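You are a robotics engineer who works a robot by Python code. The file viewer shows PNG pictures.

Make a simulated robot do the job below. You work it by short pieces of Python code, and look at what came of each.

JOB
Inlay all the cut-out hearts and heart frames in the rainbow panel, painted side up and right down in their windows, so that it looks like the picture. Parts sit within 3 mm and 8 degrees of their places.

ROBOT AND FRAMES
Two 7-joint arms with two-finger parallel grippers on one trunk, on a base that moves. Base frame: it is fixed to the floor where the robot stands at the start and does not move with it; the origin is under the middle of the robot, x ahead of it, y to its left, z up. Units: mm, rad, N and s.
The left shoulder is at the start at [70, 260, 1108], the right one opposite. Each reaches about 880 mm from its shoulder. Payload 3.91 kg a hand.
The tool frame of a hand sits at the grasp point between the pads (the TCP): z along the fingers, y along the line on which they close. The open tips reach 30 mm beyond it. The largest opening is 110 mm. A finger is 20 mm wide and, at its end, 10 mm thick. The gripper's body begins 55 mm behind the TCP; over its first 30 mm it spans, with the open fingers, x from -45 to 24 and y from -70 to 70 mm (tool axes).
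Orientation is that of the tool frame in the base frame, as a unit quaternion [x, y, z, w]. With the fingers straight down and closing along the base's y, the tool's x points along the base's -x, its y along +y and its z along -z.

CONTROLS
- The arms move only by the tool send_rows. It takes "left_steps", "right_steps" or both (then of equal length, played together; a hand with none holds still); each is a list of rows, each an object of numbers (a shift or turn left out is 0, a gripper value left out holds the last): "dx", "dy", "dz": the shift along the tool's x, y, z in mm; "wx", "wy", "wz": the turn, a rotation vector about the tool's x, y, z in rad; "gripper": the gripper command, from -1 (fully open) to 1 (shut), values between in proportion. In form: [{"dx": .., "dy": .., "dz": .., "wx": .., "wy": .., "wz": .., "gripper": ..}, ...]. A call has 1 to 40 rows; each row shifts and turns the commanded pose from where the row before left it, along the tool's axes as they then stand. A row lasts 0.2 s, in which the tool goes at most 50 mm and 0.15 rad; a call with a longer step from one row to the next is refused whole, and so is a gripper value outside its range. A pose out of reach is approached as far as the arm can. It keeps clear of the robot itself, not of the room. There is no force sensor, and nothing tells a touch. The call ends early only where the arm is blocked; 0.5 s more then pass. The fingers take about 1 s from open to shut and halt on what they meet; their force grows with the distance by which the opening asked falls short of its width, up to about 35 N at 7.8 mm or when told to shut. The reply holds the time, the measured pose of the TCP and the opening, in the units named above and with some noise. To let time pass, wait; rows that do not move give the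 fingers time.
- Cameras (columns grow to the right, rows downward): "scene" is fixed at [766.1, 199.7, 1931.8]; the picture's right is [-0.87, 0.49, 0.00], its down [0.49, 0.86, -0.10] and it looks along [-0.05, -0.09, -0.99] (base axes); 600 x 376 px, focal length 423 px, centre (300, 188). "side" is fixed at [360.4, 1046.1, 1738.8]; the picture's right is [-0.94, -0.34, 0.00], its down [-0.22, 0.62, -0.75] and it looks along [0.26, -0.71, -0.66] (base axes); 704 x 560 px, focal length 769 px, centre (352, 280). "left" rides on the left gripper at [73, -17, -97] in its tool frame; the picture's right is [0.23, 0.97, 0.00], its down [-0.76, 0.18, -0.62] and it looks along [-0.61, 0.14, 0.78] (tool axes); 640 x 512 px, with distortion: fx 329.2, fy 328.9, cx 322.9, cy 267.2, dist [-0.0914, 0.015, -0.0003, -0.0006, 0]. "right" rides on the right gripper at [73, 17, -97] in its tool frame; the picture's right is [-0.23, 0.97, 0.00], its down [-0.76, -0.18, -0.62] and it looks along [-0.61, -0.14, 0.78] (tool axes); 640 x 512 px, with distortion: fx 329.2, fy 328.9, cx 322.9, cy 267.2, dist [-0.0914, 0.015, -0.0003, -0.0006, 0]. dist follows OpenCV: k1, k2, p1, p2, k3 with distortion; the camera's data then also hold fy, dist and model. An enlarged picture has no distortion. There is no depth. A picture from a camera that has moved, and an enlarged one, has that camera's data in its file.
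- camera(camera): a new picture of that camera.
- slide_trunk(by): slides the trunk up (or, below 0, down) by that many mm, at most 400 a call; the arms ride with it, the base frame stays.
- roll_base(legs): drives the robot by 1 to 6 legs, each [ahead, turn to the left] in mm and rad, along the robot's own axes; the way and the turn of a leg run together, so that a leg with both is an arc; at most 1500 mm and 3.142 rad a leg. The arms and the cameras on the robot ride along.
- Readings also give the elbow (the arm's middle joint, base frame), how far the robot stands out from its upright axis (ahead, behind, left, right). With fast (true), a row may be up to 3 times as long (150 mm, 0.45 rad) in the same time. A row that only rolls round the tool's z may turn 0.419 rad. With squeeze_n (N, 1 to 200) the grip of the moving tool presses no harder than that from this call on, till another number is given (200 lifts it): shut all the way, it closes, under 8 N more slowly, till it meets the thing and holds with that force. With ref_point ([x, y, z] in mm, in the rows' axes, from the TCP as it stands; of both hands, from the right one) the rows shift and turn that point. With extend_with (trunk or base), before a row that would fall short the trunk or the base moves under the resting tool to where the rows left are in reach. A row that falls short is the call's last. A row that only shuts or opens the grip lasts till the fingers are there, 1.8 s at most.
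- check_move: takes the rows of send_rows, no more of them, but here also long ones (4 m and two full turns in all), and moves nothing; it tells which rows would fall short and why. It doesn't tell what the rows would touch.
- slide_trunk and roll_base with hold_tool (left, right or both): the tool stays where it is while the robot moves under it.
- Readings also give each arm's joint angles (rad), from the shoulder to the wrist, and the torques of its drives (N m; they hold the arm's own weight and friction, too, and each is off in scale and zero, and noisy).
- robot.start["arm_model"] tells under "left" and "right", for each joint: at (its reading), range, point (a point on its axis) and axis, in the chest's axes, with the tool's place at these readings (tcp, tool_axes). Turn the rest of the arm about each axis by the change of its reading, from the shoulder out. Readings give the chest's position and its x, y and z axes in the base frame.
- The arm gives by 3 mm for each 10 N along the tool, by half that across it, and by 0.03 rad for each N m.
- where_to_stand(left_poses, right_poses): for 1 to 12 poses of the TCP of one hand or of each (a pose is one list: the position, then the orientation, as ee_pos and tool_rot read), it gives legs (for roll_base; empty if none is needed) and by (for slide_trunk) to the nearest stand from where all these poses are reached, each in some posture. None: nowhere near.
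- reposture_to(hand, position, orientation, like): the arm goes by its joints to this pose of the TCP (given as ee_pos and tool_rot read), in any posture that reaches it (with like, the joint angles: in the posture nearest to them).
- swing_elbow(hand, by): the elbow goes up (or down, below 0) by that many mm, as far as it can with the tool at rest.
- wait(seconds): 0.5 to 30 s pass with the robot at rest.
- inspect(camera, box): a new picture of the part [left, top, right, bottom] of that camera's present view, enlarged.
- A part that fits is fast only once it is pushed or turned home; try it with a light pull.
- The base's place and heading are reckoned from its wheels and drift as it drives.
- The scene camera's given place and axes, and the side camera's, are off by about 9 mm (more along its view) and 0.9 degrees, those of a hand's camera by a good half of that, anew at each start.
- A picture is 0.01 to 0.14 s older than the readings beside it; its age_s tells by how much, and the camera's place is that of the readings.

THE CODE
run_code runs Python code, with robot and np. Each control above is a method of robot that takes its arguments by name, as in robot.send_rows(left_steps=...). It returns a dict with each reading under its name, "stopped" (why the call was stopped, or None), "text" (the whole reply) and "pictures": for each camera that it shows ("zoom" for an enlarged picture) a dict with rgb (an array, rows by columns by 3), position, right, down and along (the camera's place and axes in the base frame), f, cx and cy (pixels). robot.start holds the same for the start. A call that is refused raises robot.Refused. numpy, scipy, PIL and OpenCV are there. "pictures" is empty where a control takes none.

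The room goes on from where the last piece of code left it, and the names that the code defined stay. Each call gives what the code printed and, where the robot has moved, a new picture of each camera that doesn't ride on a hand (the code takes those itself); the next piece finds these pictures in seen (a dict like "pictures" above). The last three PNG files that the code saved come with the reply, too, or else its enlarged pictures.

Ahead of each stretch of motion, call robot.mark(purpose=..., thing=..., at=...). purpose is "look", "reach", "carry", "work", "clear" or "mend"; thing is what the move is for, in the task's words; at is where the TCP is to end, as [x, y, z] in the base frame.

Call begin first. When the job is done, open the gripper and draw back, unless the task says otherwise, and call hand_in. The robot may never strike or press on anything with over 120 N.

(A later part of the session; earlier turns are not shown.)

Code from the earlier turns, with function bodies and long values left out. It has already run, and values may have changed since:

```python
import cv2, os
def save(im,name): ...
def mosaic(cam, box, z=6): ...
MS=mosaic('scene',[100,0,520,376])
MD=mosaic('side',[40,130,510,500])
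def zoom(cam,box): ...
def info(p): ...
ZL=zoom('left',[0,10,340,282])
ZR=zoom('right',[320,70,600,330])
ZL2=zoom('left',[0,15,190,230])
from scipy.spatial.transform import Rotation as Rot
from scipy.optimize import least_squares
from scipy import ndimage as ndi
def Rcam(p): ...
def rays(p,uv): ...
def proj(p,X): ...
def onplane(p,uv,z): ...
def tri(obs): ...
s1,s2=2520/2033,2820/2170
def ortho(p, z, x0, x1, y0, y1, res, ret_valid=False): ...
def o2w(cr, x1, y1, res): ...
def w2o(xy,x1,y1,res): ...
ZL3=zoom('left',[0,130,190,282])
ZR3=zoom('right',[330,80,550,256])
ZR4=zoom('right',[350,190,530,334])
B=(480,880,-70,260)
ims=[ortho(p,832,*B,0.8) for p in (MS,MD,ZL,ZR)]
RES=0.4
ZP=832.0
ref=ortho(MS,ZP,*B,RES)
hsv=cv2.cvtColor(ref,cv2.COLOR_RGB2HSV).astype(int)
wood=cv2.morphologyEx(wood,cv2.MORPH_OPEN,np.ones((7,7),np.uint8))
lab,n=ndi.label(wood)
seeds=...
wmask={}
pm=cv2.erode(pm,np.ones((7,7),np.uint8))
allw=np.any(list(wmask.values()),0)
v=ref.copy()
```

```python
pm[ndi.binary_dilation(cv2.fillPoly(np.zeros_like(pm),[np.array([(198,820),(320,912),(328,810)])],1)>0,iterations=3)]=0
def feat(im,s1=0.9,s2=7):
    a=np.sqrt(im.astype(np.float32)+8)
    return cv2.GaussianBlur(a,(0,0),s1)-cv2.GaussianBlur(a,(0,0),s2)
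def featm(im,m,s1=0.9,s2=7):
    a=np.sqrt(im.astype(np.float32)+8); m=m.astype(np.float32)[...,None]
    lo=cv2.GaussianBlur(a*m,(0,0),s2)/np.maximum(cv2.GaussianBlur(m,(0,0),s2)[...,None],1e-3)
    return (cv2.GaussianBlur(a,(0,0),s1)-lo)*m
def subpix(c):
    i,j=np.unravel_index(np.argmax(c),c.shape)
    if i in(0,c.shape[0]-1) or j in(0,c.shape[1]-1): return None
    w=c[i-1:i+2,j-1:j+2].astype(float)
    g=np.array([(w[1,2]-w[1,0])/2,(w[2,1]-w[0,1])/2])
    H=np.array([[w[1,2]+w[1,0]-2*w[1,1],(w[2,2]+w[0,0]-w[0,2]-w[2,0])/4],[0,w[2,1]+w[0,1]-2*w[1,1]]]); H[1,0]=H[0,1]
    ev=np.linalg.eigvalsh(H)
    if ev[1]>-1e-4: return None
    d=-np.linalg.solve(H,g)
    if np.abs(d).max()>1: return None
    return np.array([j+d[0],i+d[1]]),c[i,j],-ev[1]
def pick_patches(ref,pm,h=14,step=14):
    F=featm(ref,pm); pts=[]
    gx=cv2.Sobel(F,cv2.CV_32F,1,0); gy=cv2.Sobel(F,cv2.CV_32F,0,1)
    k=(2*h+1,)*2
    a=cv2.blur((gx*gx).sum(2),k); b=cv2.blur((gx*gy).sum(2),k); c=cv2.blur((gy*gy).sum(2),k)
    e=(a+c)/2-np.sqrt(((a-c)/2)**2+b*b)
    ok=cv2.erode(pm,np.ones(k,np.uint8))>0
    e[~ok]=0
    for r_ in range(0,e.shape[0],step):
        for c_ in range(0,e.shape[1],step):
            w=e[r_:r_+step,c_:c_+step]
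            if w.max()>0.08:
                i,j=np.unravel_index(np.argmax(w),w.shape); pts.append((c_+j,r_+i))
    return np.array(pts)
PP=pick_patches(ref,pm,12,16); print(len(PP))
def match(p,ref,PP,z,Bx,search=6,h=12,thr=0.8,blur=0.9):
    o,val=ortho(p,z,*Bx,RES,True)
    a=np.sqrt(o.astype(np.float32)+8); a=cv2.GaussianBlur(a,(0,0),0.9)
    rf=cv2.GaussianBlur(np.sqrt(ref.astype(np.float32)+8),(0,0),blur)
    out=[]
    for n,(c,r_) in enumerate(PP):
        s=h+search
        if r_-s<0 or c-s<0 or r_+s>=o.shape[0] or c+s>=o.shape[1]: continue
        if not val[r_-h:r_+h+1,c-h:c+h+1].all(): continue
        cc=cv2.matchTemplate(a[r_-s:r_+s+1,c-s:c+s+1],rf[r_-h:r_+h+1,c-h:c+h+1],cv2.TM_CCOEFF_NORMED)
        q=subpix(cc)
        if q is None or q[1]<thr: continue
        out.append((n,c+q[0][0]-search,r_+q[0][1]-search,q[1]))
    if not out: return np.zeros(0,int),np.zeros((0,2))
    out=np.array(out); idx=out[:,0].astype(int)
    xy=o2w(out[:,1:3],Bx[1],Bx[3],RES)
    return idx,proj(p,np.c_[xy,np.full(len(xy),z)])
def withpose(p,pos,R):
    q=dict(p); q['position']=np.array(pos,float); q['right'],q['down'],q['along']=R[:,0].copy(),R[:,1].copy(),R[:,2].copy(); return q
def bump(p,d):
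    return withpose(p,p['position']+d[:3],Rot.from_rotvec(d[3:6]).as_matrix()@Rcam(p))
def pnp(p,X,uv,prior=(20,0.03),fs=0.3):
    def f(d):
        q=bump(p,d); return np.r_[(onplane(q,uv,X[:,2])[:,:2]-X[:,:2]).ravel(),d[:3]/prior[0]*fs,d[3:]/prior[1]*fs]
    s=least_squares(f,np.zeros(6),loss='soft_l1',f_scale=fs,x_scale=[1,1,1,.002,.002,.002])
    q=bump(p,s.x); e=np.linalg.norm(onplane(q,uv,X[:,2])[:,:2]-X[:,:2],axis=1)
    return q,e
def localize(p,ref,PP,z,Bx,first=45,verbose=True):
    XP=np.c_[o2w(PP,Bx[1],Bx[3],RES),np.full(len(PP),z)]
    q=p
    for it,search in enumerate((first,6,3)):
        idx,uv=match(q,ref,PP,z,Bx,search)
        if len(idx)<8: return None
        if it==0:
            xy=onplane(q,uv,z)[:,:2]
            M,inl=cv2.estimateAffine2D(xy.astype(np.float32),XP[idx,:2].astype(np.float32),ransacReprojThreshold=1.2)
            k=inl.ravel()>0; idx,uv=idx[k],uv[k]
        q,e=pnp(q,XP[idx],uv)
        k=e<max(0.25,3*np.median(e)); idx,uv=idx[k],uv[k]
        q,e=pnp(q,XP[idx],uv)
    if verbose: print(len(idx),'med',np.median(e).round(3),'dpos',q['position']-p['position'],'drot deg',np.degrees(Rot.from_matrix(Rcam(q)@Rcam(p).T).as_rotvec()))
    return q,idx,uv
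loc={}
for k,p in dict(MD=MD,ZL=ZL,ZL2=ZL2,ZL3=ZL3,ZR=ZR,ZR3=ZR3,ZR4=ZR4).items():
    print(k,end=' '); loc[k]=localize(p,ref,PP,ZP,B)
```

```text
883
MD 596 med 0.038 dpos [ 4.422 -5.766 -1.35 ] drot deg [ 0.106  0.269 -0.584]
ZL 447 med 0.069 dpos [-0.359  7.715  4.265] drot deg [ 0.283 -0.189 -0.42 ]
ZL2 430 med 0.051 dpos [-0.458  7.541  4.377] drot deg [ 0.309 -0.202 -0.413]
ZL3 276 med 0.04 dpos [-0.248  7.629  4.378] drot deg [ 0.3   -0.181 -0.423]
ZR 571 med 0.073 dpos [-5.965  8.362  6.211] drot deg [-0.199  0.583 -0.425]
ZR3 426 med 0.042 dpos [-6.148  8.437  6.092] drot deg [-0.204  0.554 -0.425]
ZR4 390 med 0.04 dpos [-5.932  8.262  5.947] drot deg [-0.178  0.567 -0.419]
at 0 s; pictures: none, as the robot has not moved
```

```python
uvS=proj(MS,np.c_[o2w(PP,B[1],B[3],RES),np.full(len(PP),ZP)])
views=[('side',MD,loc['MD']),('L',ZL2,loc['ZL2']),('L',ZL3,loc['ZL3']),('R',ZR3,loc['ZR3']),('R',ZR4,loc['ZR4'])]
off={'scene':0,'side':6,'L':12,'R':18}
def f(x):
    z=x[24]; S=bump(MS,x[0:6]); X=onplane(S,uvS,z); r=[]
    for k,p,(q,idx,uv) in views:
        c=bump(p,x[off[k]:off[k]+6]); r.append((onplane(c,uv,z)-X[idx])[:,:2].ravel()/0.1)
    for k,(sp,sr) in dict(scene=(6,.009),side=(6,.009),L=(3.3,.005),R=(3.3,.005)).items():
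        d=x[off[k]:off[k]+6]; r.append(d[:3]/sp); r.append(d[3:]/sr)
    return np.concatenate(r)
x0=np.zeros(25); x0[24]=832
s=least_squares(f,x0,x_scale=np.r_[np.tile([1,1,1,.002,.002,.002],4),1])
xb=s.x; cov=np.linalg.inv(s.jac.T@s.jac); sd=np.sqrt(np.diag(cov))
for k,o in off.items(): print(k,xb[o:o+3],np.degrees(xb[o+3:o+6]),'sd',sd[o:o+3],np.degrees(sd[o+3:o+6]))
print(xb[24],sd[24],np.sqrt(np.mean(s.fun[:-24]**2))*0.1)
S=bump(MS,xb[0:6]); D=bump(MD,xb[6:12])
for n,a,b in [('yR',(647,857),(1171,502)),('yL',(914,1224),(987,912)),('pR',(1126,511),(1956,613)),('pL',(1396,868),(1882,1054)),('table',(1689,1179),(1875,1665)),('Wtip',(1607,1150),(1800,1521)),('pinktip',(1387,1247),(1416,1369)),('wh',(694,737),(1334,473)),('stain',(666,998),(1039,627)),('far',(271,668),(1073,213)),('cardTR',(471,1418),(462,217)),('cardBR',(829,1212),(931,864)),('cardBL',(1047,1602),(622,1338))]:
    print(n,*tri([(S,np.array(a)*s1),(D,np.array(b)*s2)]))
```

```text
scene [ -3.287  -1.406 -10.981] [-0.043 -0.089  0.436] sd [2.541 2.258 3.28 ] [0.016 0.015 0.156]
side [  1.849 -21.963 -10.254] [ 0.091  0.263 -0.153] sd [2.927 4.093 2.636] [0.004 0.004 0.156]
L [1.02  0.69  2.471] [ 0.288 -0.188  0.008] sd [2.065 2.103 2.163] [0.005 0.005 0.156]
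R [-0.585  6.379  3.954] [-0.194  0.573  0.008] sd [2.237 2.52  2.124] [0.007 0.004 0.156]
835.4040390845062 3.249086472868718 0.048811927148088415
yR [844.685 -10.723 835.865] [array([ 0.1, -0.1]), array([-0.2,  0. ])]
yL [814.393 228.499 834.932] [array([-0.2,  0.3]), array([ 0.6, -0. ])]
pR [527.907 -50.847 835.861] [array([-0.3,  0.4]), array([ 0.7, -0.2])]
pL [497.748 188.864 836.184] [array([ 1.4, -1.7]), array([-3.5,  0.7])]
table [441.037 409.948 814.692] [array([ 0.6, -0.7]), array([-1.7,  0.3])]
Wtip [474.171 374.073 823.734] [array([-0. ,  0.1]), array([ 0.1, -0. ])]
pinktip [603.027 361.02  826.319] [array([-0.9,  1.3]), array([ 2.8, -0.3])]
wh [791.815 -56.941 831.065] [array([ 0.4, -0.6]), array([-0.9,  0.1])]
stain [873.559  58.07  815.698] [array([ 0.1, -0.1]), array([-0.2,  0. ])]
far [ 975.286 -203.908  825.665] [array([ 0. , -0.1]), array([-0.1,  0. ])]
cardTR [ 997.515  202.189 1071.835] [array([ 0.9, -1.4]), array([-2.1, -0.2])]
cardBR [851.18  201.256 821.895] [array([ 0.1, -0.1]), array([-0.2,  0. ])]
cardBL [848.624 432.828 821.899] [array([ 0.2, -0.3]), array([-0.6,  0. ])]
at 0 s; pictures: none, as the robot has not moved
```

```python
ZP=835.4; ZT=815.4
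FIX={'scene':(S['position'].copy(),Rcam(S)),'side':(D['position'].copy(),Rcam(D))}
SIZE={'scene':(600,376),'side':(704,560),'left':(640,512),'right':(640,512)}
def fixcam(cam,p): return withpose(p,*FIX[cam])
def look(cam,X,z=6):
    b=fixcam(cam,robot.start['pictures'][cam]); u,v=proj(b,X)[0]; W,H=SIZE[cam]
    w,h=W/z,H/z
    u=np.clip(u,w/2,W-w/2); v=np.clip(v,h/2,H-h/2)
    return fixcam(cam,zoom(cam,np.round([u-w/2,v-h/2,u+w/2,v+h/2])))
disp={'wB':(875,440),'wV':(175,645),'wY':(345,990),'wP':(1500,1140),'wT':(495,525),'wO':(1243,1430),
'cY':(803,592),'cB':(492,1262),'cV':(1168,1217),'cP':(1325,1305),
'hT':(660,401),'hO':(577,1117),'h1':(807,210),'h2':(648,581),'h3':(656,719),'h4':(439,769),
's2':(380,447),'s1':(1406,977),'s3':(1088,1323),'s4':(1122,1440)}
zt0={'w':824,'c':827,'h':831,'s':827}
pos0={k:onplane(S,np.array(v)*s1,zt0[k[0]])[0] for k,v in disp.items()}
TS={k:look('scene',X) for k,X in pos0.items()}
TD={k:look('side',X) for k,X in pos0.items()}
wpos={k:onplane(S,proj(MS,np.r_[o2w(np.argwhere(m).mean(0)[::-1],B[1],B[3],RES)[0],832]),ZP)[0] for k,m in wmask.items()}
WS={k:look('scene',X) for k,X in wpos.items()}
WD={k:look('side',X) for k,X in wpos.items()}
for k in pos0: print(k,pos0[k].round(0),end='; ')
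print()
for k in wpos: print(k,wpos[k].round(0),end='; ')
def box(X,r): return (X[0]-r,X[0]+r,X[1]-r,X[1]+r)
def grid(ims,nc):
    h=max(i.shape[0] for i in ims); w=max(i.shape[1] for i in ims)
    nr=-(-len(ims)//nc); o=np.zeros((nr*h,nc*w,3),np.uint8)
    for n,i in enumerate(ims): o[n//nc*h:n//nc*h+i.shape[0],n%nc*w:n%nc*w+i.shape[1]]=i
    return o
ims=[]
for k,X in pos0.items():
    r_={'w':70,'c':50,'h':30,'s':30}[k[0]]
    o=ortho(TS[k],X[2],*box(X,r_),r_/140); cv2.putText(o,k,(4,20),0,0.7,(255,255,0),2); ims.append(o)
save(grid(ims,5),'a.png')
```

```text
wB [ 626. -156.  824.]; wV [1016. -241.  824.]; wY [1021.  -29.  824.]; wP [521. 342. 824.]; wT [ 832. -216.  824.]; wO [716. 406. 824.]; cY [702. -99. 827.]; cB [1019.  138.  827.]; cV [696. 291. 827.]; cP [646. 371. 827.]; hT [ 719. -231.  831.]; hO [943.  93. 831.]; h1 [ 596. -287.  831.]; h2 [ 773. -145.  831.]; h3 [805. -76. 831.]; h4 [ 920. -108.  831.]; s2 [ 866. -284.  827.]; s1 [521. 242. 827.]; s3 [760. 318. 827.]; s4 [774. 379. 827.]; 
Y [775. 161. 835.]; O [799.  72. 835.]; s1 [809.  15. 835.]; P [716.  43. 835.]; s2 [701. 178. 835.]; B [636. 142. 835.]; s3 [654. -11. 835.]; V [591.  16. 835.]; s4 [555.  86. 835.]; T [556. 147. 835.];
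at 0 s; pictures: a.png
```

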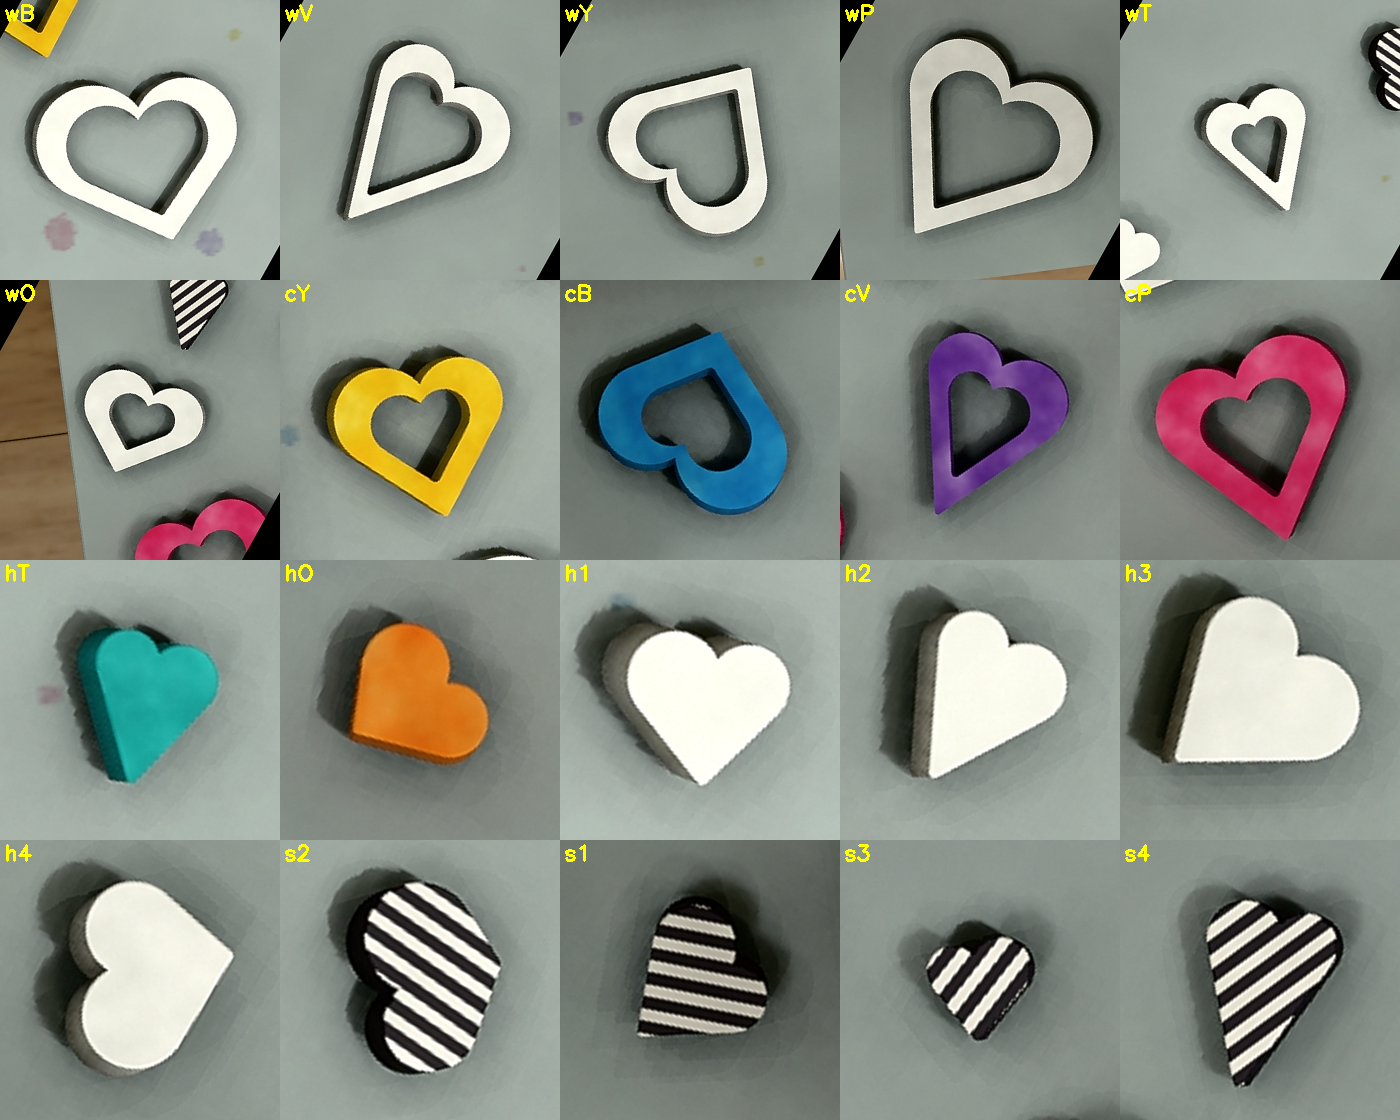

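```python
def heart(par,n=(24,36)):
    # par: c1x,c1y,r1,c2x,c2y,r2,tx,ty ; CCW: tip -> side1 -> lobe1 -> notch -> lobe2 -> side2
    c1,r1,c2,r2,t=np.array(par[0:2]),par[2],np.array(par[3:5]),par[5],np.array(par[6:8])
    def tang(c,r,sg):
        v=t-c; d=np.linalg.norm(v); return np.arctan2(v[1],v[0])+sg*np.arccos(min(r/d,0.9999))
    a1=tang(c1,r1,1); a2=tang(c2,r2,-1)
    v=c2-c1; d=np.linalg.norm(v); ph=np.arctan2(v[1],v[0])
    b1=ph-np.arccos(np.clip((d*d+r1*r1-r2*r2)/(2*d*r1),-1,1)); b2=ph+np.pi+np.arccos(np.clip((d*d+r2*r2-r1*r1)/(2*d*r2),-1,1))
    b1=a1+(b1-a1)%(2*np.pi); b2=a2-(a2-b2)%(2*np.pi)
    U=lambda a:np.c_[np.cos(a),np.sin(a)]
    s=(np.arange(n[0])+.5)/n[0]; q=(np.arange(n[1])+.5)/n[1]
    p1=c1+r1*U(a1)[0]; p2=c2+r2*U(a2)[0]
    A1=U(a1+(b1-a1)*q); A2=U(b2+(a2-b2)*q)
    P=np.vstack([t+(p1-t)*s[:,None],c1+r1*A1,c2+r2*A2,p2+(t-p2)*s[:,None]])
    N=np.vstack([np.repeat(U(a1),n[0],0),A1,A2,np.repeat(U(a2),n[0],0)])
    notch=c1+r1*U(b1)[0]
    return P,N,dict(tip=t,notch=notch,p1=p1,p2=p2,n1=U(a1)[0],n2=U(a2)[0],c1=c1,c2=c2,r1=r1,r2=r2)
from scipy.spatial import cKDTree
def sdist(par,Q):
    P,N,_=heart(par,(150,200)); d,i=cKDTree(P).query(Q); return ((Q-P[i])*N[i]).sum(1)
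def init_fit(Q):
    c=Q.mean(0); best=None; Rr=np.linalg.norm(Q-c,axis=1).mean()
    hull=cv2.convexHull(Q.astype(np.float32))
    dep=np.array([cv2.pointPolygonTest(hull,(float(a),float(b)),True) for a,b in Q]); u=Q[np.argmax(dep)]-c; a0=np.arctan2(u[1],u[0])
    for a in a0+np.array([0,-.3,.3]):
        u=np.array([np.cos(a),np.sin(a)]); w=np.array([u[1],-u[0]])
        p0=np.r_[c+Rr*(.35*u+.5*w),.6*Rr,c+Rr*(.35*u-.5*w),.6*Rr,c-1.25*Rr*u]
        s=least_squares(lambda p:sdist(p,Q),p0,loss='soft_l1',f_scale=.5,max_nfev=40)
        if best is None or s.cost<best.cost: best=s
    return best.x
def sample(p,X,blur=0):
    uv=proj(p,X.reshape(-1,3))-0.5
    im=p['rgb'].astype(np.float32)
    if blur: im=cv2.GaussianBlur(im,(0,0),blur)
    m=uv.reshape(X.shape[:-1]+(2,)).astype(np.float32)
    o=cv2.remap(im,m[...,0],m[...,1],cv2.INTER_CUBIC,borderMode=cv2.BORDER_REPLICATE)
    ok=(m[...,0]>1)&(m[...,1]>1)&(m[...,0]<im.shape[1]-2)&(m[...,1]<im.shape[0]-2)
    return o,ok
def edges(p,P3,N3,w=1.6,ds=0.08,sig=0.2,minc=18,frac=0.4):
    # N3 points away from the top face; returns offset of the first strong edge met coming from the face
    s=np.arange(-w,w+1e-6,ds); X=P3[:,None]+N3[:,None]*s[None,:,None]
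    c,ok=sample(p,X)
    g=np.linalg.norm(ndi.gaussian_filter1d(c,sig/ds,axis=1,order=1,mode='nearest'),axis=2)/ds
    off=np.full(len(P3),np.nan); st=np.zeros(len(P3))
    for i in range(len(P3)):
        if not ok[i].all(): continue
        gi=g[i]; m=gi.max()
        if m<minc: continue
        pk=np.where((gi[1:-1]>=gi[:-2])&(gi[1:-1]>gi[2:])&(gi[1:-1]>max(frac*m,minc)))[0]+1
        if len(pk)==0: continue
        j=pk[0]; a,b,cc=gi[j-1:j+2]; off[i]=s[j]+ds*0.5*(a-cc)/(a-2*b+cc); st[i]=b
    return off,st
def z3(P,z): return np.c_[P,np.full(len(P),z)]
def corner_ok(P,g,r=1.5): return (np.linalg.norm(P-g['tip'],axis=1)>r*1.5)&(np.linalg.norm(P-g['notch'],axis=1)>r)
def refine(par,p,z,sg,ws=(2.4,1.4,1.0)):
    for w in ws:
        P,N,g=heart(par,(50,70)); o,st=edges(p,z3(P,z),z3(N*sg,0),w); k=np.isfinite(o)&corner_ok(P,g)
        Q=(P+N*sg*o[:,None])[k]
        par=least_squares(lambda q:sdist(q,Q),par,loss='cauchy',f_scale=.15).x
    e=sdist(par,Q); return par,np.median(np.abs(e)),np.mean(np.abs(e)<.25)*k.mean()
WIN={}
for k,m in wmask.items():
    m=cv2.dilate(m.astype(np.uint8),np.ones((3,3),np.uint8))
    c=max(cv2.findContours(m,cv2.RETR_EXTERNAL,cv2.CHAIN_APPROX_NONE)[0],key=len)[:,0]
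    Q=onplane(S,proj(MS,z3(o2w(c,B[1],B[3],RES),832)),ZP)[::3,:2]
    par,e,fr=refine(init_fit(Q),WS[k],ZP,-1,(3,2.4,1.4,1.0)); WIN[k]=par; print(k,par,round(e,3),round(fr,2))
def draw(o,P,bx,res,col=(255,0,0)):
    cv2.polylines(o,[np.round(w2o(P,bx[1],bx[3],res)*16).astype(np.int32)],True,col,1,cv2.LINE_AA,4)
ims=[]
for k,X in wpos.items():
    r_=62 if k in 'YPBV' else 35; bx=box(X,r_); o=ortho(WS[k],ZP,*bx,r_/160); draw(o,heart(WIN[k],(50,70))[0],bx,r_/160,(0,255,0)); ims.append(o)
save(grid(ims,5),'a.png')
```

```text
Y [791.208 142.515  22.354 776.429 179.791  25.705 730.189 139.509] 0.042 0.96
O [800.564  54.542  15.437 804.368  81.846  18.019 769.965  80.649] 0.037 0.95
s1 [815.473   8.345   7.812 808.486  20.179   9.47  793.248   2.075] 0.034 0.93
code11:6: RuntimeWarning: invalid value encountered in arccos
  v=t-c; d=np.linalg.norm(v); return np.arctan2(v[1],v[0])+sg*np.arccos(min(r/d,0.9999))
Traceback (most recent call last):
  File "code11", line 67, in <module>
    par,e,fr=refine(init_fit(Q),WS[k],ZP,-1,(3,2.4,1.4,1.0)); WIN[k]=par; print(k,par,round(e,3),round(fr,2))
                    ~~~~~~~~^^^
  File "code11", line 29, in init_fit
    s=least_squares(lambda p:sdist(p,Q),p0,loss='soft_l1',f_scale=.5,max_nfev=40)
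  File "code11", line 29, in <lambda>
    s=least_squares(lambda p:sdist(p,Q),p0,loss='soft_l1',f_scale=.5,max_nfev=40)
                             ~~~~~^^^^^
  File "code11", line 21, in sdist
    P,N,_=heart(par,(150,200)); d,i=cKDTree(P).query(Q); return ((Q-P[i])*N[i]).sum(1)
                                    ~~~~~~~^^^
ValueError: data must be finite, check for nan or inf values
at 0 s; pictures: none, as the robot has not moved
```

```python
def sdist(par,Q):
    par=np.array(par,float); par[[2,5]]=np.maximum(par[[2,5]],1)
    P,N,_=heart(par,(150,200)); d,i=cKDTree(P).query(Q); e=((Q-P[i])*N[i]).sum(1)
    return np.where(d>1.0,np.sign(e)*d,e)
ZP=835.4
for k,m in wmask.items():
    m=cv2.dilate(m.astype(np.uint8),np.ones((3,3),np.uint8))
    c=max(cv2.findContours(m,cv2.RETR_EXTERNAL,cv2.CHAIN_APPROX_NONE)[0],key=len)[:,0]
    Q=onplane(S,proj(MS,z3(o2w(c,B[1],B[3],RES),832)),ZP)[::3,:2]
    par,e,fr=refine(init_fit(Q),WS[k],ZP,-1,(3,2.4,1.4,1.0)); WIN[k]=par; print(k,par,round(e,3),round(fr,2))
def draw(o,P,bx,res,col=(255,0,0)):
    cv2.polylines(o,[np.round(w2o(P,bx[1],bx[3],res)*16).astype(np.int32)],True,col,1,cv2.LINE_AA,4)
ims=[]
for k,X in wpos.items():
    r_=65 if k in 'YPBV' else 37; bx=box(X,r_); o=ortho(WS[k],ZP,*bx,r_/150); draw(o,heart(WIN[k],(50,70))[0],bx,r_/150,(0,255,0)); ims.append(o)
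save(grid(ims,5),'a.png')
```

```text
Y [791.208 142.515  22.354 776.429 179.791  25.705 730.187 139.51 ] 0.041 0.96
O [800.564  54.542  15.437 804.368  81.846  18.019 769.965  80.649] 0.037 0.95
s1 [815.473   8.345   7.812 808.486  20.179   9.47  793.248   2.075] 0.034 0.93
P [724.799  19.198  28.756 729.918  64.249  25.61  654.016  52.263] 0.03 0.96
s2 [700.753 169.374  12.471 702.695 187.86   10.708 684.311 178.739] 0.044 0.8
B [649.29  119.707  26.334 635.625 163.95   29.127 592.984 117.194] 0.05 0.93
s3 [653.853 -17.292   7.086 657.433  -7.712   5.937 640.189  -5.709] 0.034 0.88
V [604.315   0.246  22.481 605.766  34.974  19.319 530.527  13.913] 0.043 0.95
s4 [563.664  79.898   7.619 559.489  92.159   8.64  526.986  78.924] 0.053 0.91
T [555.924 162.588  13.491 541.27  140.918  13.779 588.141 125.752] 0.121 0.46
at 0 s; pictures: a.png
```

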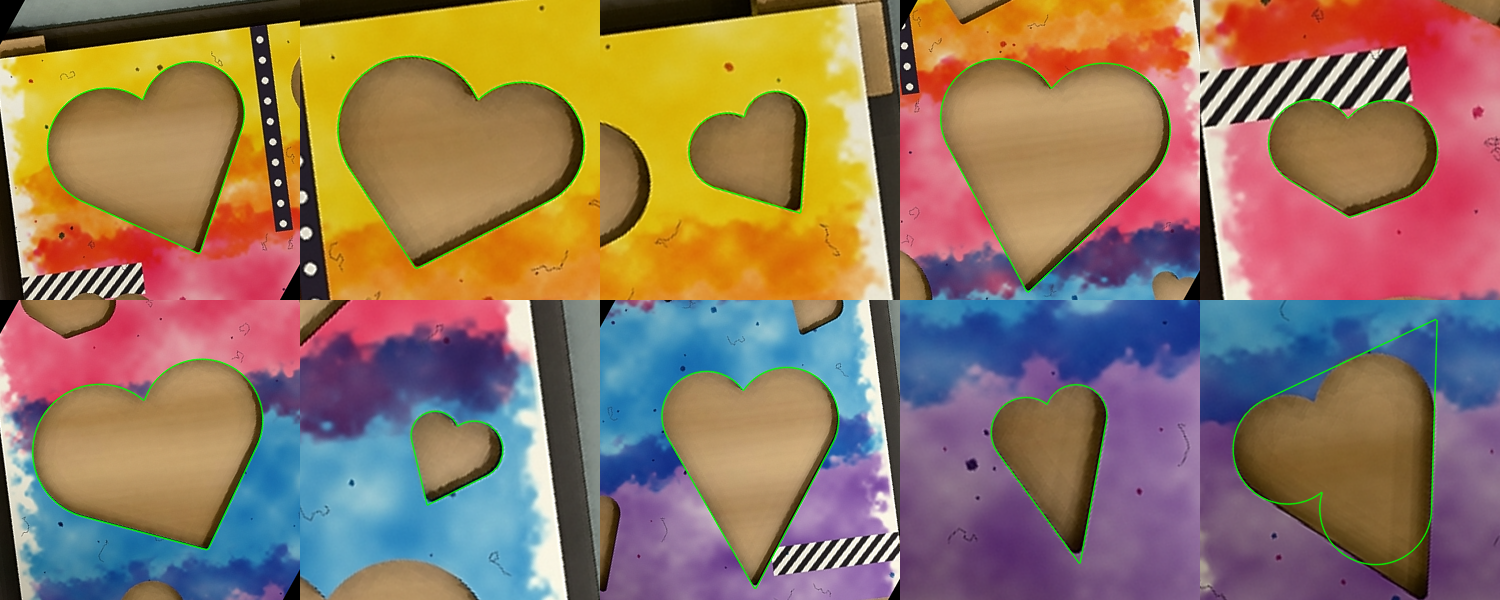

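```python
X=wpos['T']; bx=box(X,37); rs=37/150
c1=o2w([1370-1200,408-300],bx[1],bx[3],rs)[0]; c2=o2w([1283-1200,447-300],bx[1],bx[3],rs)[0]; t=o2w([1425-1200,602-300],bx[1],bx[3],rs)[0]
WIN['T'],e,fr=refine(np.r_[c1,14.5,c2,13,t],WS['T'],ZP,-1,(3,2.4,1.4,1.0)); print(WIN['T'],e,fr)
OUT={};INN={}
for k,X in pos0.items():
    if k[0]=='s': continue
    r_={'w':70,'c':50,'h':30}[k[0]]; bx=box(X,r_); o=ortho(TS[k],X[2],*bx,0.3)
    hsv=cv2.cvtColor(o,cv2.COLOR_RGB2HSV).astype(int)
    if k[0]=='w' or k[1] in '1234':
        g=o[...,0].astype(float); bg=np.median(g[g>20]); hi=np.percentile(g,97); m=(g>(bg+hi)/2)&(hsv[...,1]<50)
    else:
        m=hsv[...,1]>110; vv=np.percentile(hsv[...,2][m],70); m&=hsv[...,2]>vv*(0.6 if k=='cV' else 0.8)
    m=ndi.binary_opening(m,iterations=2); lab,n=ndi.label(m)
    cc=np.array(m.shape)/2; l=min([i for i in range(1,n+1) if (lab==i).sum()>2000],key=lambda i:np.linalg.norm(np.argwhere(lab==i).mean(0)-cc))
    cs=sorted(cv2.findContours((lab==l).astype(np.uint8),cv2.RETR_CCOMP,cv2.CHAIN_APPROX_NONE)[0],key=len)[::-1]
    OUT[k],e,fr=refine(init_fit(o2w(cs[0][::4,0],bx[1],bx[3],.3)),TS[k],X[2],1,(1.4,1.0,1.0)); print(k,OUT[k],round(e,3),round(fr,2))
    if k[0]!='h':
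        INN[k],e,fr=refine(init_fit(o2w(cs[1][::3,0],bx[1],bx[3],.3)),TS[k],X[2],-1,(1.4,1.0,1.0)); print('  in',INN[k],round(e,3),round(fr,2))
def sig(par):
    c1,c2,t=par[0:2],par[3:5],par[6:8]; g=heart(par)[2]
    return np.array([par[2],par[5],np.linalg.norm(c1-c2),np.linalg.norm(t-c1),np.linalg.norm(t-c2),np.degrees(np.arccos(-g['n1']@g['n2']))])
for k in 'YPBVOT':
    print(k,'win',sig(WIN[k])); print('   w',sig(OUT['w'+k]),'in',sig(INN['w'+k]))
    if 'c'+k in OUT: print('   c',sig(OUT['c'+k]),'in',sig(INN['c'+k]))
for k in OUT:
    if k[0]=='h': print(k,sig(OUT[k]))
```

```text
[564.672 141.302  14.947 556.008 162.718  13.379 517.22  128.075] 0.03623991949788209 0.9541666666666666
wB [ 631.48  -178.627   25.848  624.744 -132.822   28.546  576.114 -172.447] 0.052 0.98
  in [ 627.515 -171.647   18.567  622.797 -139.67    20.463  588.243 -167.539] 0.052 0.96
wV [1020.103 -264.381   22.083 1044.661 -239.911   18.802  975.84  -205.15 ] 0.039 0.97
  in [1018.675 -256.562   15.87  1035.863 -239.41    13.613  987.071 -214.482] 0.036 0.96
wY [1023.004   -4.567   21.913  999.427  -36.967   25.186 1057.641  -53.936] 0.027 0.98
  in [1022.211  -12.257   15.807 1005.74   -34.901   18.094 1047.022  -47.164] 0.033 0.96
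wP [521.827 313.694  28.261 546.573 351.766  25.096 473.961 374.52 ] 0.028 0.98
  in [520.488 321.909  20.235 537.817 348.569  18.027 486.38  364.949] 0.026 0.97
wT [ 842.994 -224.086   14.447  837.418 -201.684   12.85   795.244 -230.2  ] 0.051 0.96
  in [ 835.456 -221.021    8.252  832.399 -208.909    7.388  808.827 -224.576] 0.051 0.93
wO [716.792 389.619  14.982 723.479 416.381  17.544 689.752 418.562] 0.026 0.95
  in [715.727 397.157   8.527 719.288 411.625   9.967 700.556 413.054] 0.032 0.92
cY [ 709.17  -113.634   15.338  702.975  -86.37    17.671  667.221 -109.148] 0.055 0.82
  in [ 703.888 -108.036    9.264  700.373  -92.4     10.571  679.26  -105.637] 0.044 0.92
cB [1020.816  155.696   18.103 1006.786  126.501   19.994 1050.515  130.523] 0.028 0.96
  in [1020.176  147.723   10.84  1012.196  131.097   11.952 1037.761  133.159] 0.028 0.93
cV [701.478 275.029  15.466 713.554 296.029  13.168 660.84  306.901] 0.035 0.95
  in [698.031 282.2     9.35  704.987 294.218   7.989 673.892 300.904] 0.031 0.93
cP [656.695 360.216  19.811 646.951 390.469  17.576 602.526 361.034] 0.032 0.97
  in [649.455 364.392  11.809 643.915 381.682  10.515 617.737 364.63 ] 0.042 0.94
hT [ 723.526 -239.943    7.641  727.621 -228.211    6.931  700.492 -228.385] 0.048 0.88
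hO [938.722  86.051   7.964 950.004  95.685   9.422 936.091 107.156] 0.039 0.91
h1 [ 599.494 -297.837    8.761  601.097 -281.955   10.126  577.584 -287.734] 0.037 0.93
h2 [ 776.396 -154.592    8.785  784.566 -143.459    7.543  755.415 -133.735] 0.03 0.93
h3 [803.662 -85.539  11.285 817.359 -73.683  10.03  792.01  -56.925] 0.032 0.94
h4 [ 931.262 -107.088   10.315  912.786 -107.363   11.399  925.96  -128.683] 0.042 0.93
Y win [22.354 25.705 40.099 61.095 61.326 84.483]
   w [21.913 25.186 40.071 60.308 60.637 84.545] in [15.807 18.094 28.    42.826 43.065 84.554]
   c [15.338 17.671 27.959 42.189 42.393 84.557] in [ 9.264 10.571 16.026 24.745 24.92  84.736]
P win [28.756 25.61  45.341 78.125 76.842 75.078]
   w [28.261 25.096 45.407 77.401 76.094 75.072] in [20.235 18.027 31.797 54.916 53.983 75.069]
   c [19.811 17.576 31.783 54.175 53.291 75.099] in [11.809 10.515 18.156 31.719 31.242 75.035]
B win [ 26.334  29.127  46.305  56.363  63.281 100.339]
   w [ 25.848  28.546  46.297  55.71   62.729 100.256] in [ 18.567  20.463  32.323  39.486  44.392 100.355]
   c [ 18.103  19.994  32.391  38.932  43.914 100.333] in [ 10.84   11.952  18.443  22.833  25.649 100.361]
V win [22.481 19.319 34.759 75.044 78.131 57.879]
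   w [22.083 18.802 34.668 73.943 77.101 57.922] in [15.87  13.613 24.282 52.626 54.791 57.965]
   c [15.466 13.168 24.225 51.645 53.823 58.041] in [ 9.35   7.989 13.886 30.537 31.806 58.011]
O win [15.437 18.019 27.568 40.223 34.424 96.594]
   w [14.982 17.544 27.585 39.608 33.797 96.745] in [ 8.527  9.967 14.9   21.974 18.786 96.854]
T win [14.947 13.379 23.103 49.261 52.006 58.765]
   w [14.447 12.85  23.086 48.14  50.91  58.853] in [ 8.252  7.388 12.492 26.865 28.303 59.029]
hT [ 7.641  6.931 12.426 25.772 27.129 59.062]
hO [ 7.964  9.422 14.836 21.269 18.032 96.882]
h1 [ 8.761 10.126 15.963 24.127 24.213 84.577]
h2 [ 8.785  7.543 13.809 29.583 30.73  57.865]
h3 [11.285 10.03  18.116 30.895 30.387 75.073]
h4 [ 10.315  11.399  18.478  22.236  25.062 100.199]
at 0 s; pictures: none, as the robot has not moved
```

```python
for a,b in dict(h1='hY',h2='hV',h3='hP',h4='hB').items():
    for d in (OUT,pos0,TS,TD): d[b]=d.pop(a)
def rescale(par,p,z0,z1):
    s=(p['position'][2]-z1)/(p['position'][2]-z0); c=p['position'][:2]; q=np.array(par,float)
    for i in (0,3,6): q[i:i+2]=c+(q[i:i+2]-c)*s
    q[[2,5]]*=s; return q
ZTOP={}
for k in OUT:
    if k in('wB','cY','hT','hY'): continue
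    z0=pos0[k][2]; z=z0
    for w in (2.4,1.4,1.0):
        P,N,g=heart(rescale(OUT[k],S,z0,z),(50,70)); o,st=edges(TD[k],z3(P,z),z3(N,0),w,minc=12); kk=np.isfinite(o)&corner_ok(P,g)
        uv=proj(TD[k],z3((P+N*o[:,None])[kk],z))
        s=least_squares(lambda x:sdist(rescale(OUT[k],S,z0,x[0])+np.array([1,0,0,1,0,0,1,0])*x[1],onplane(TD[k],uv,x[0])[:,:2])-x[2],[z,0,0],loss='cauchy',f_scale=.15); z=s.x[0]
    ZTOP[k]=z; print(k,s.x,np.median(np.abs(s.fun)).round(3),kk.mean().round(2))
# window depth: far wall's foot in the side view
for k in 'YPO':
    P,N,g=heart(WIN[k],(50,70)); v=D['position'][:2]-P; v/=np.linalg.norm(v,axis=1)[:,None]; kk=((N*v).sum(1)<-0.8)&corner_ok(P,g,4)
    zs=np.arange(ZP-8,ZP+2,0.1); c,_=sample(WD[k],np.stack([z3(P[kk],z) for z in zs],1)); pr=c.mean((0,2)); gr=np.gradient(pr)
    print(k,'foot',zs[np.argmin(gr)].round(2),'top',zs[np.argmax(gr)].round(2))
for k in ['wP','wO','cP','cV','hP','hV','hB','hO','wY','wT']:
    z=ZTOP[k]; P,N,g=heart(rescale(OUT[k],S,pos0[k][2],z),(50,70)); v=D['position'][:2]-P; v/=np.linalg.norm(v,axis=1)[:,None]; kk=((N*v).sum(1)>0.7)&corner_ok(P,g,3)
    zs=np.arange(812,z-3,0.1); c,_=sample(TD[k],np.stack([z3(P[kk],z) for z in zs],1)); pr=c.mean(0); ch=pr/pr.sum(1)[:,None]; gr=np.linalg.norm(np.gradient(ch,axis=0),axis=1)
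    print(k,'foot',zs[np.argmax(gr)].round(2),'thick',(z-zs[np.argmax(gr)]).round(2))
X=pos0['cP']; save(np.hstack([cv2.resize(TD['hP']['rgb'][200:360,270:430],None,fx=4,fy=4,interpolation=cv2.INTER_CUBIC),cv2.resize(TD['wO']['rgb'][160:400,230:470],(640,640),interpolation=cv2.INTER_CUBIC)]),'a.png')
```

```text
wV [824.011   0.082   0.024] 0.038 0.97
wY [823.767   0.009   0.032] 0.03 0.98
wP [823.756   0.023  -0.014] 0.018 0.98
wT [823.931  -0.033   0.038] 0.037 0.96
wO [823.865  -0.075  -0.023] 0.02 0.95
cB [827.585  -0.548  -0.103] 0.469 0.36
cV [826.685  -0.031  -0.037] 0.031 0.96
cP [826.666   0.02   -0.026] 0.022 0.97
hO [826.678  -0.118   0.052] 0.084 0.92
hV [829.727  -0.016   0.014] 0.042 0.93
hP [829.606  -0.058   0.018] 0.036 0.94
hB [829.618  -0.031   0.033] 0.046 0.93
Y foot 831.5 top 835.3
P foot 831.5 top 835.2
O foot 831.6 top 835.3
wP foot 816.0 thick 7.76
wO foot 816.0 thick 7.86
cP foot 816.4 thick 10.27
cV foot 816.4 thick 10.29
hP foot 816.3 thick 13.31
hV foot 816.6 thick 13.13
hB foot 816.2 thick 13.42
hO foot 816.2 thick 10.48
wY foot 816.2 thick 7.57
wT foot 816.5 thick 7.43
at 0 s; pictures: a.png
```

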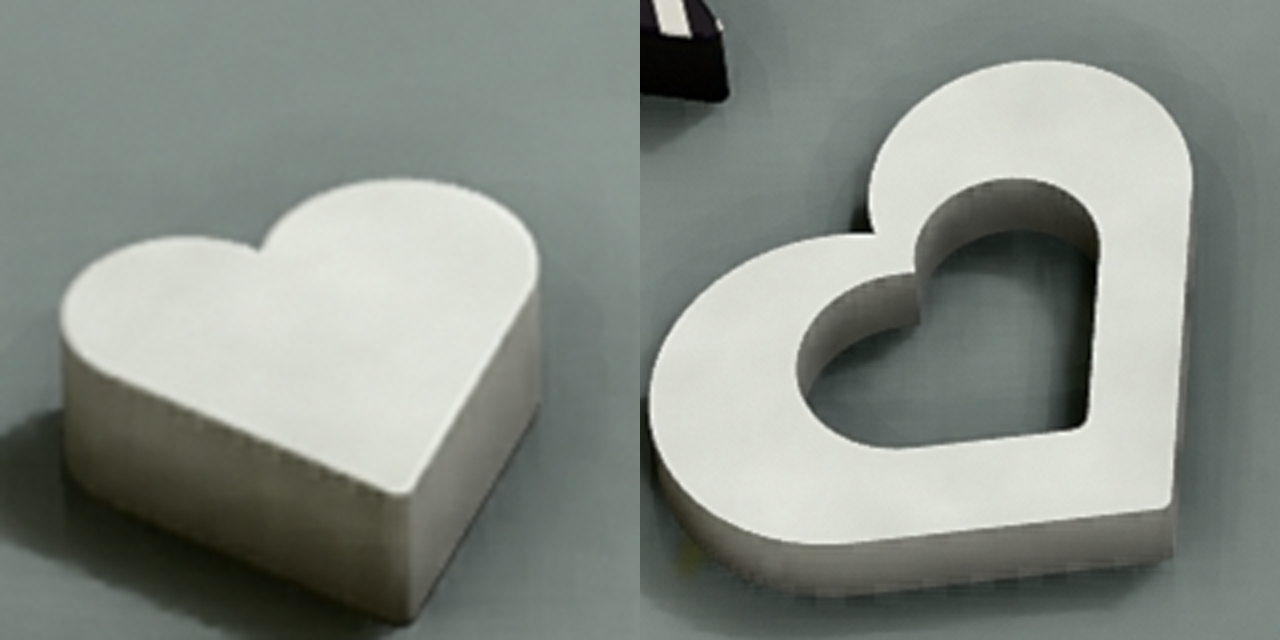

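```python
a=zoom('left',[125,150,232,235]); b=zoom('left',[395,205,502,290]); c=zoom('right',[145,215,252,300]); d=zoom('right',[430,165,537,250])
e=look('side',np.array([516,446,1100])); f_=look('scene',np.array([516,336,1100]))
FT0=dict(La=a,Lb=b,Ra=c,Rb=d)
save(grid([a['rgb'],b['rgb'],e['rgb'][:512,32:672],c['rgb'],d['rgb'],f_['rgb']],3),'a.png')
print(info(a),info(b),info(c),info(d))
```

```text
{'position': array([ 445.4,  373.2, 1221.4]), 'right': array([-0.225,  0.974,  0.002]), 'down': array([0.762, 0.175, 0.623]), 'along': array([ 0.607,  0.142, -0.782]), 'f': 1827.3, 'cx': 1148.0, 'cy': 686.3, 'age_s': 0.082} {'position': array([ 445.4,  373.2, 1221.4]), 'right': array([-0.225,  0.974,  0.002]), 'down': array([0.762, 0.175, 0.623]), 'along': array([ 0.607,  0.142, -0.782]), 'f': 1874.0, 'cx': -412.6, 'cy': 371.8, 'age_s': 0.082} {'position': array([ 379.2,  -48.3, 1247.6]), 'right': array([ 0.228,  0.974, -0.   ]), 'down': array([ 0.762, -0.178,  0.623]), 'along': array([ 0.606, -0.142, -0.783]), 'f': 1885.2, 'cx': 1047.7, 'cy': 313.3, 'age_s': 0.106} {'position': array([ 379.2,  -48.3, 1247.6]), 'right': array([ 0.228,  0.974, -0.   ]), 'down': array([ 0.762, -0.178,  0.623]), 'along': array([ 0.606, -0.142, -0.783]), 'f': 1803.3, 'cx': -592.8, 'cy': 597.7, 'age_s': 0.106}
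at 0 s; pictures: a.png
```

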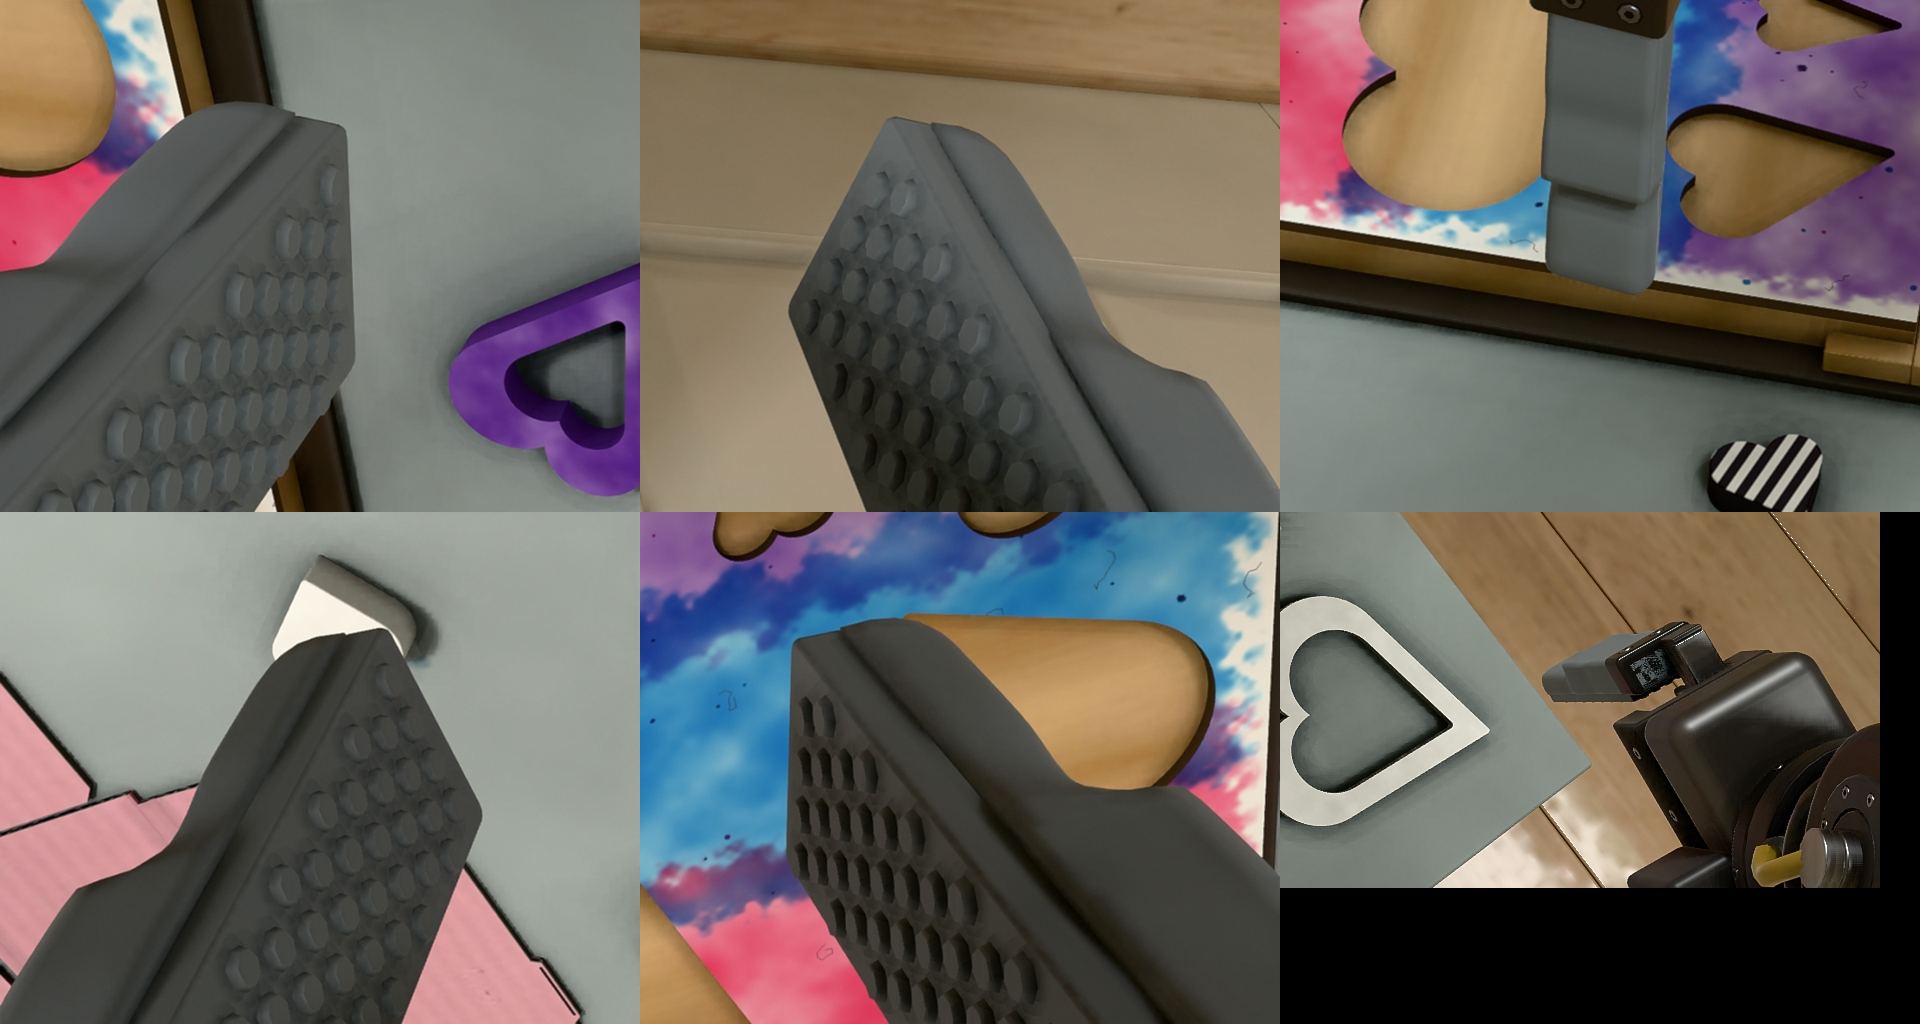

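```python
def T_of(pos,q):
    T=np.eye(4); T[:3,:3]=Rot.from_quat(q).as_matrix(); T[:3,3]=pos; return T
def Tc(p):
    T=np.eye(4); T[:3,:3]=Rcam(p); T[:3,3]=p['position']; return T
def withT(p,T): return withpose(p,T[:3,3],T[:3,:3])
inv=np.linalg.inv
st=robot.start
NOM={}
for h,sg in (('left',-1),('right',1)):
    Tt=T_of(st[h+'_ee_pos'],st[h+'_tool_rot']); N_=inv(Tt)@Tc(st['pictures'][h]); print(h,'\n',N_); NOM[h]=N_
cor={'left':[('La',(346,126)),('La',(355,368)),('Lb',(253,116)),('Lb',(147,312))],'right':[('Ra',(388,116)),('Ra',(484,305)),('Rb',(153,127)),('Rb',(146,352))]}
for h,o in (('left',12),('right',18)):
    Tt=T_of(st[h+'_ee_pos'],st[h+'_tool_rot'])
    for lab_,d in (('nom',np.zeros(6)),('ba',xb[o:o+6])):
        pts=[]
        for k,uv in cor[h]:
            c=withT(FT0[k],inv(Tt)@Tc(bump(FT0[k],d))); pts.append(onplane(c,np.array(uv),30)[0,:2])
        print(h,lab_,np.array(pts).ravel(),c['position'])
# table outline
for n,a in dict(frontfar=(788,0),corner=(1689,1179),end=(900,1790),back1=(0,803),back2=(470,1440),box1=(738,233),box2=(167,428)).items(): print(n,onplane(S,np.array(a)*s1,815.8))
print(robot.check_move.__doc__)
```

```text
left 
 [[  0.227  -0.761  -0.608  70.657]
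 [  0.974   0.178   0.142 -18.048]
 [  0.     -0.624   0.781 -96.295]
 [  0.      0.      0.      1.   ]]
right 
 [[ -0.228  -0.762  -0.606  73.4  ]
 [  0.974  -0.178  -0.142  18.3  ]
 [  0.     -0.622   0.783 -96.3  ]
 [  0.      0.      0.      1.   ]]
left nom [  9.079 -62.195 -10.779 -62.276   8.981  49.505 -10.614  49.255] [ 70.657 -18.048 -96.295]
left ba [  6.441 -61.697 -13.845 -61.799   6.077  52.483 -14.03   52.265] [ 69.643 -17.351 -98.767]
right nom [  6.878 -50.869 -12.562 -51.262   6.413  59.324 -13.296  59.209] [ 73.4  18.3 -96.3]
right ba [  6.901 -46.847 -12.947 -47.14    6.642  66.29  -13.42   66.111] [  73.985   24.679 -100.254]
frontfar [[ 543.806 -408.763  815.8  ]]
corner [[441.73  409.874 815.8  ]]
end [[962.319 479.625 815.8  ]]
back1 [[1140.646 -212.819  815.8  ]]
back2 [[1074.667  213.507  815.8  ]]
box1 [[ 634.484 -301.236  815.8  ]]
box2 [[ 965.802 -356.849  815.8  ]]
None
at 0 s; pictures: none, as the robot has not moved
```

```python
hk={'left':'L','right':'R'}
def f2(x):
    z=x[24]; S_=bump(MS,x[0:6]); X=onplane(S_,uvS,z); r=[]
    for k,p,(q,idx,uv) in views:
        c=bump(p,x[off[k]:off[k]+6]); r.append((onplane(c,uv,z)-X[idx])[:,:2].ravel()/0.1)
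    for k,(sp,sr) in dict(scene=(8,.009),side=(8,.009),L=(4,.005),R=(4,.005)).items():
        d=x[off[k]:off[k]+6]; r.append(d[:3]/sp); r.append(d[3:]/sr)
    w,y0=x[25:27]; r.append([(w-10)/1,(y0-55.2)/0.5])
    for n,(h,o) in enumerate((('left',12),('right',18))):
        d=x[27+6*n:33+6*n]; r.append(d[:3]/1.0); r.append(d[3:]/0.002)
        Tt=T_of(st[h+'_ee_pos']+d[:3],st[h+'_tool_rot']); Tt[:3,:3]=Rot.from_rotvec(d[3:]).as_matrix()@Tt[:3,:3]
        for (k,uv),tg in zip(cor[h],[(w,-y0),(-w,-y0),(w,y0),(-w,y0)]):
            c=withT(FT0[k],inv(Tt)@Tc(bump(FT0[k],x[o:o+6]))); r.append((onplane(c,np.array(uv),30)[0,:2]-tg)/0.2)
    return np.concatenate(r)
s=least_squares(f2,np.r_[xb,10,55.2,np.zeros(12)],x_scale=np.r_[np.tile([1,1,1,.002,.002,.002],4),1,1,1,np.tile([1,1,1,.002,.002,.002],2)])
xc=s.x; sd=np.sqrt(np.diag(inv(s.jac.T@s.jac)))
for k,o in off.items(): print(k,xc[o:o+3],np.degrees(xc[o+3:o+6]),'sd',sd[o:o+3],np.degrees(sd[o+3:o+6]))
print(xc[24:],sd[24:27]); print(s.fun[-30:])
S2=bump(MS,xc[:6]); print('scale',(S2['position'][2]-xc[24])/(S['position'][2]-ZP))
# panel edges
cs=onplane(S,np.array([(647,857),(914,1224),(1396,868),(1126,511)])*s1,ZP)[:,:2]
lines=[]
for i in range(4):
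    a,b=cs[i],cs[(i+1)%4]; u=(b-a)/np.linalg.norm(b-a); n=np.array([u[1],-u[0]]); n*=np.sign(n@(a-cs.mean(0)))
    P=a+(b-a)*np.linspace(.03,.97,150)[:,None]; o,_=edges(S,z3(P,ZP),np.tile(np.r_[n,0],(150,1)),1.2); k=np.isfinite(o)
    lines.append((P+n*o[:,None])[k]); l=cv2.fitLine(lines[-1].astype(np.float32),cv2.DIST_HUBER,0.1,.001,.0001).ravel(); print(np.degrees(np.arctan2(l[1],l[0]))%90,end=' ')
    lines[-1]=(l[2:],n)
print(abs((lines[0][0]-lines[2][0])@lines[0][1]),abs((lines[1][0]-lines[3][0])@lines[1][1]))
```

```text
scene [ 3.075 -2.313  1.651] [-0.043 -0.089  0.589] sd [1.447 0.856 2.17 ] [0.015 0.015 0.084]
side [-3.282 -4.937 -2.058] [0.09  0.263 0.   ] sd [1.539 2.61  1.719] [0.004 0.004 0.084]
L [-0.388  2.955 -0.969] [ 0.288 -0.188  0.162] sd [0.938 0.91  1.182] [0.005 0.005 0.084]
R [-2.419 -1.136  1.152] [-0.195  0.573  0.162] sd [0.938 0.953 1.169] [0.006 0.004 0.084]
[823.004   9.796  55.454   0.321  -2.54    0.175  -0.001  -0.     -0.     -0.142   2.539  -0.18    0.001  -0.     -0.   ] [1.797 0.106 0.447]
[-0.204  0.508  0.321 -2.54   0.175 -0.325 -0.004 -0.07   0.263 -0.031 -0.32  -0.248 -0.121  0.279  0.113 -0.508 -0.142  2.539 -0.18   0.286 -0.012 -0.135
 -0.356  0.662  0.339 -0.485  0.176  0.459 -0.13  -0.128]
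scale 1.0230588964192857
7.2466125 7.2499647 7.260872 7.2527905 319.4122949194232 242.08049097747096
at 0 s; pictures: none, as the robot has not moved
```

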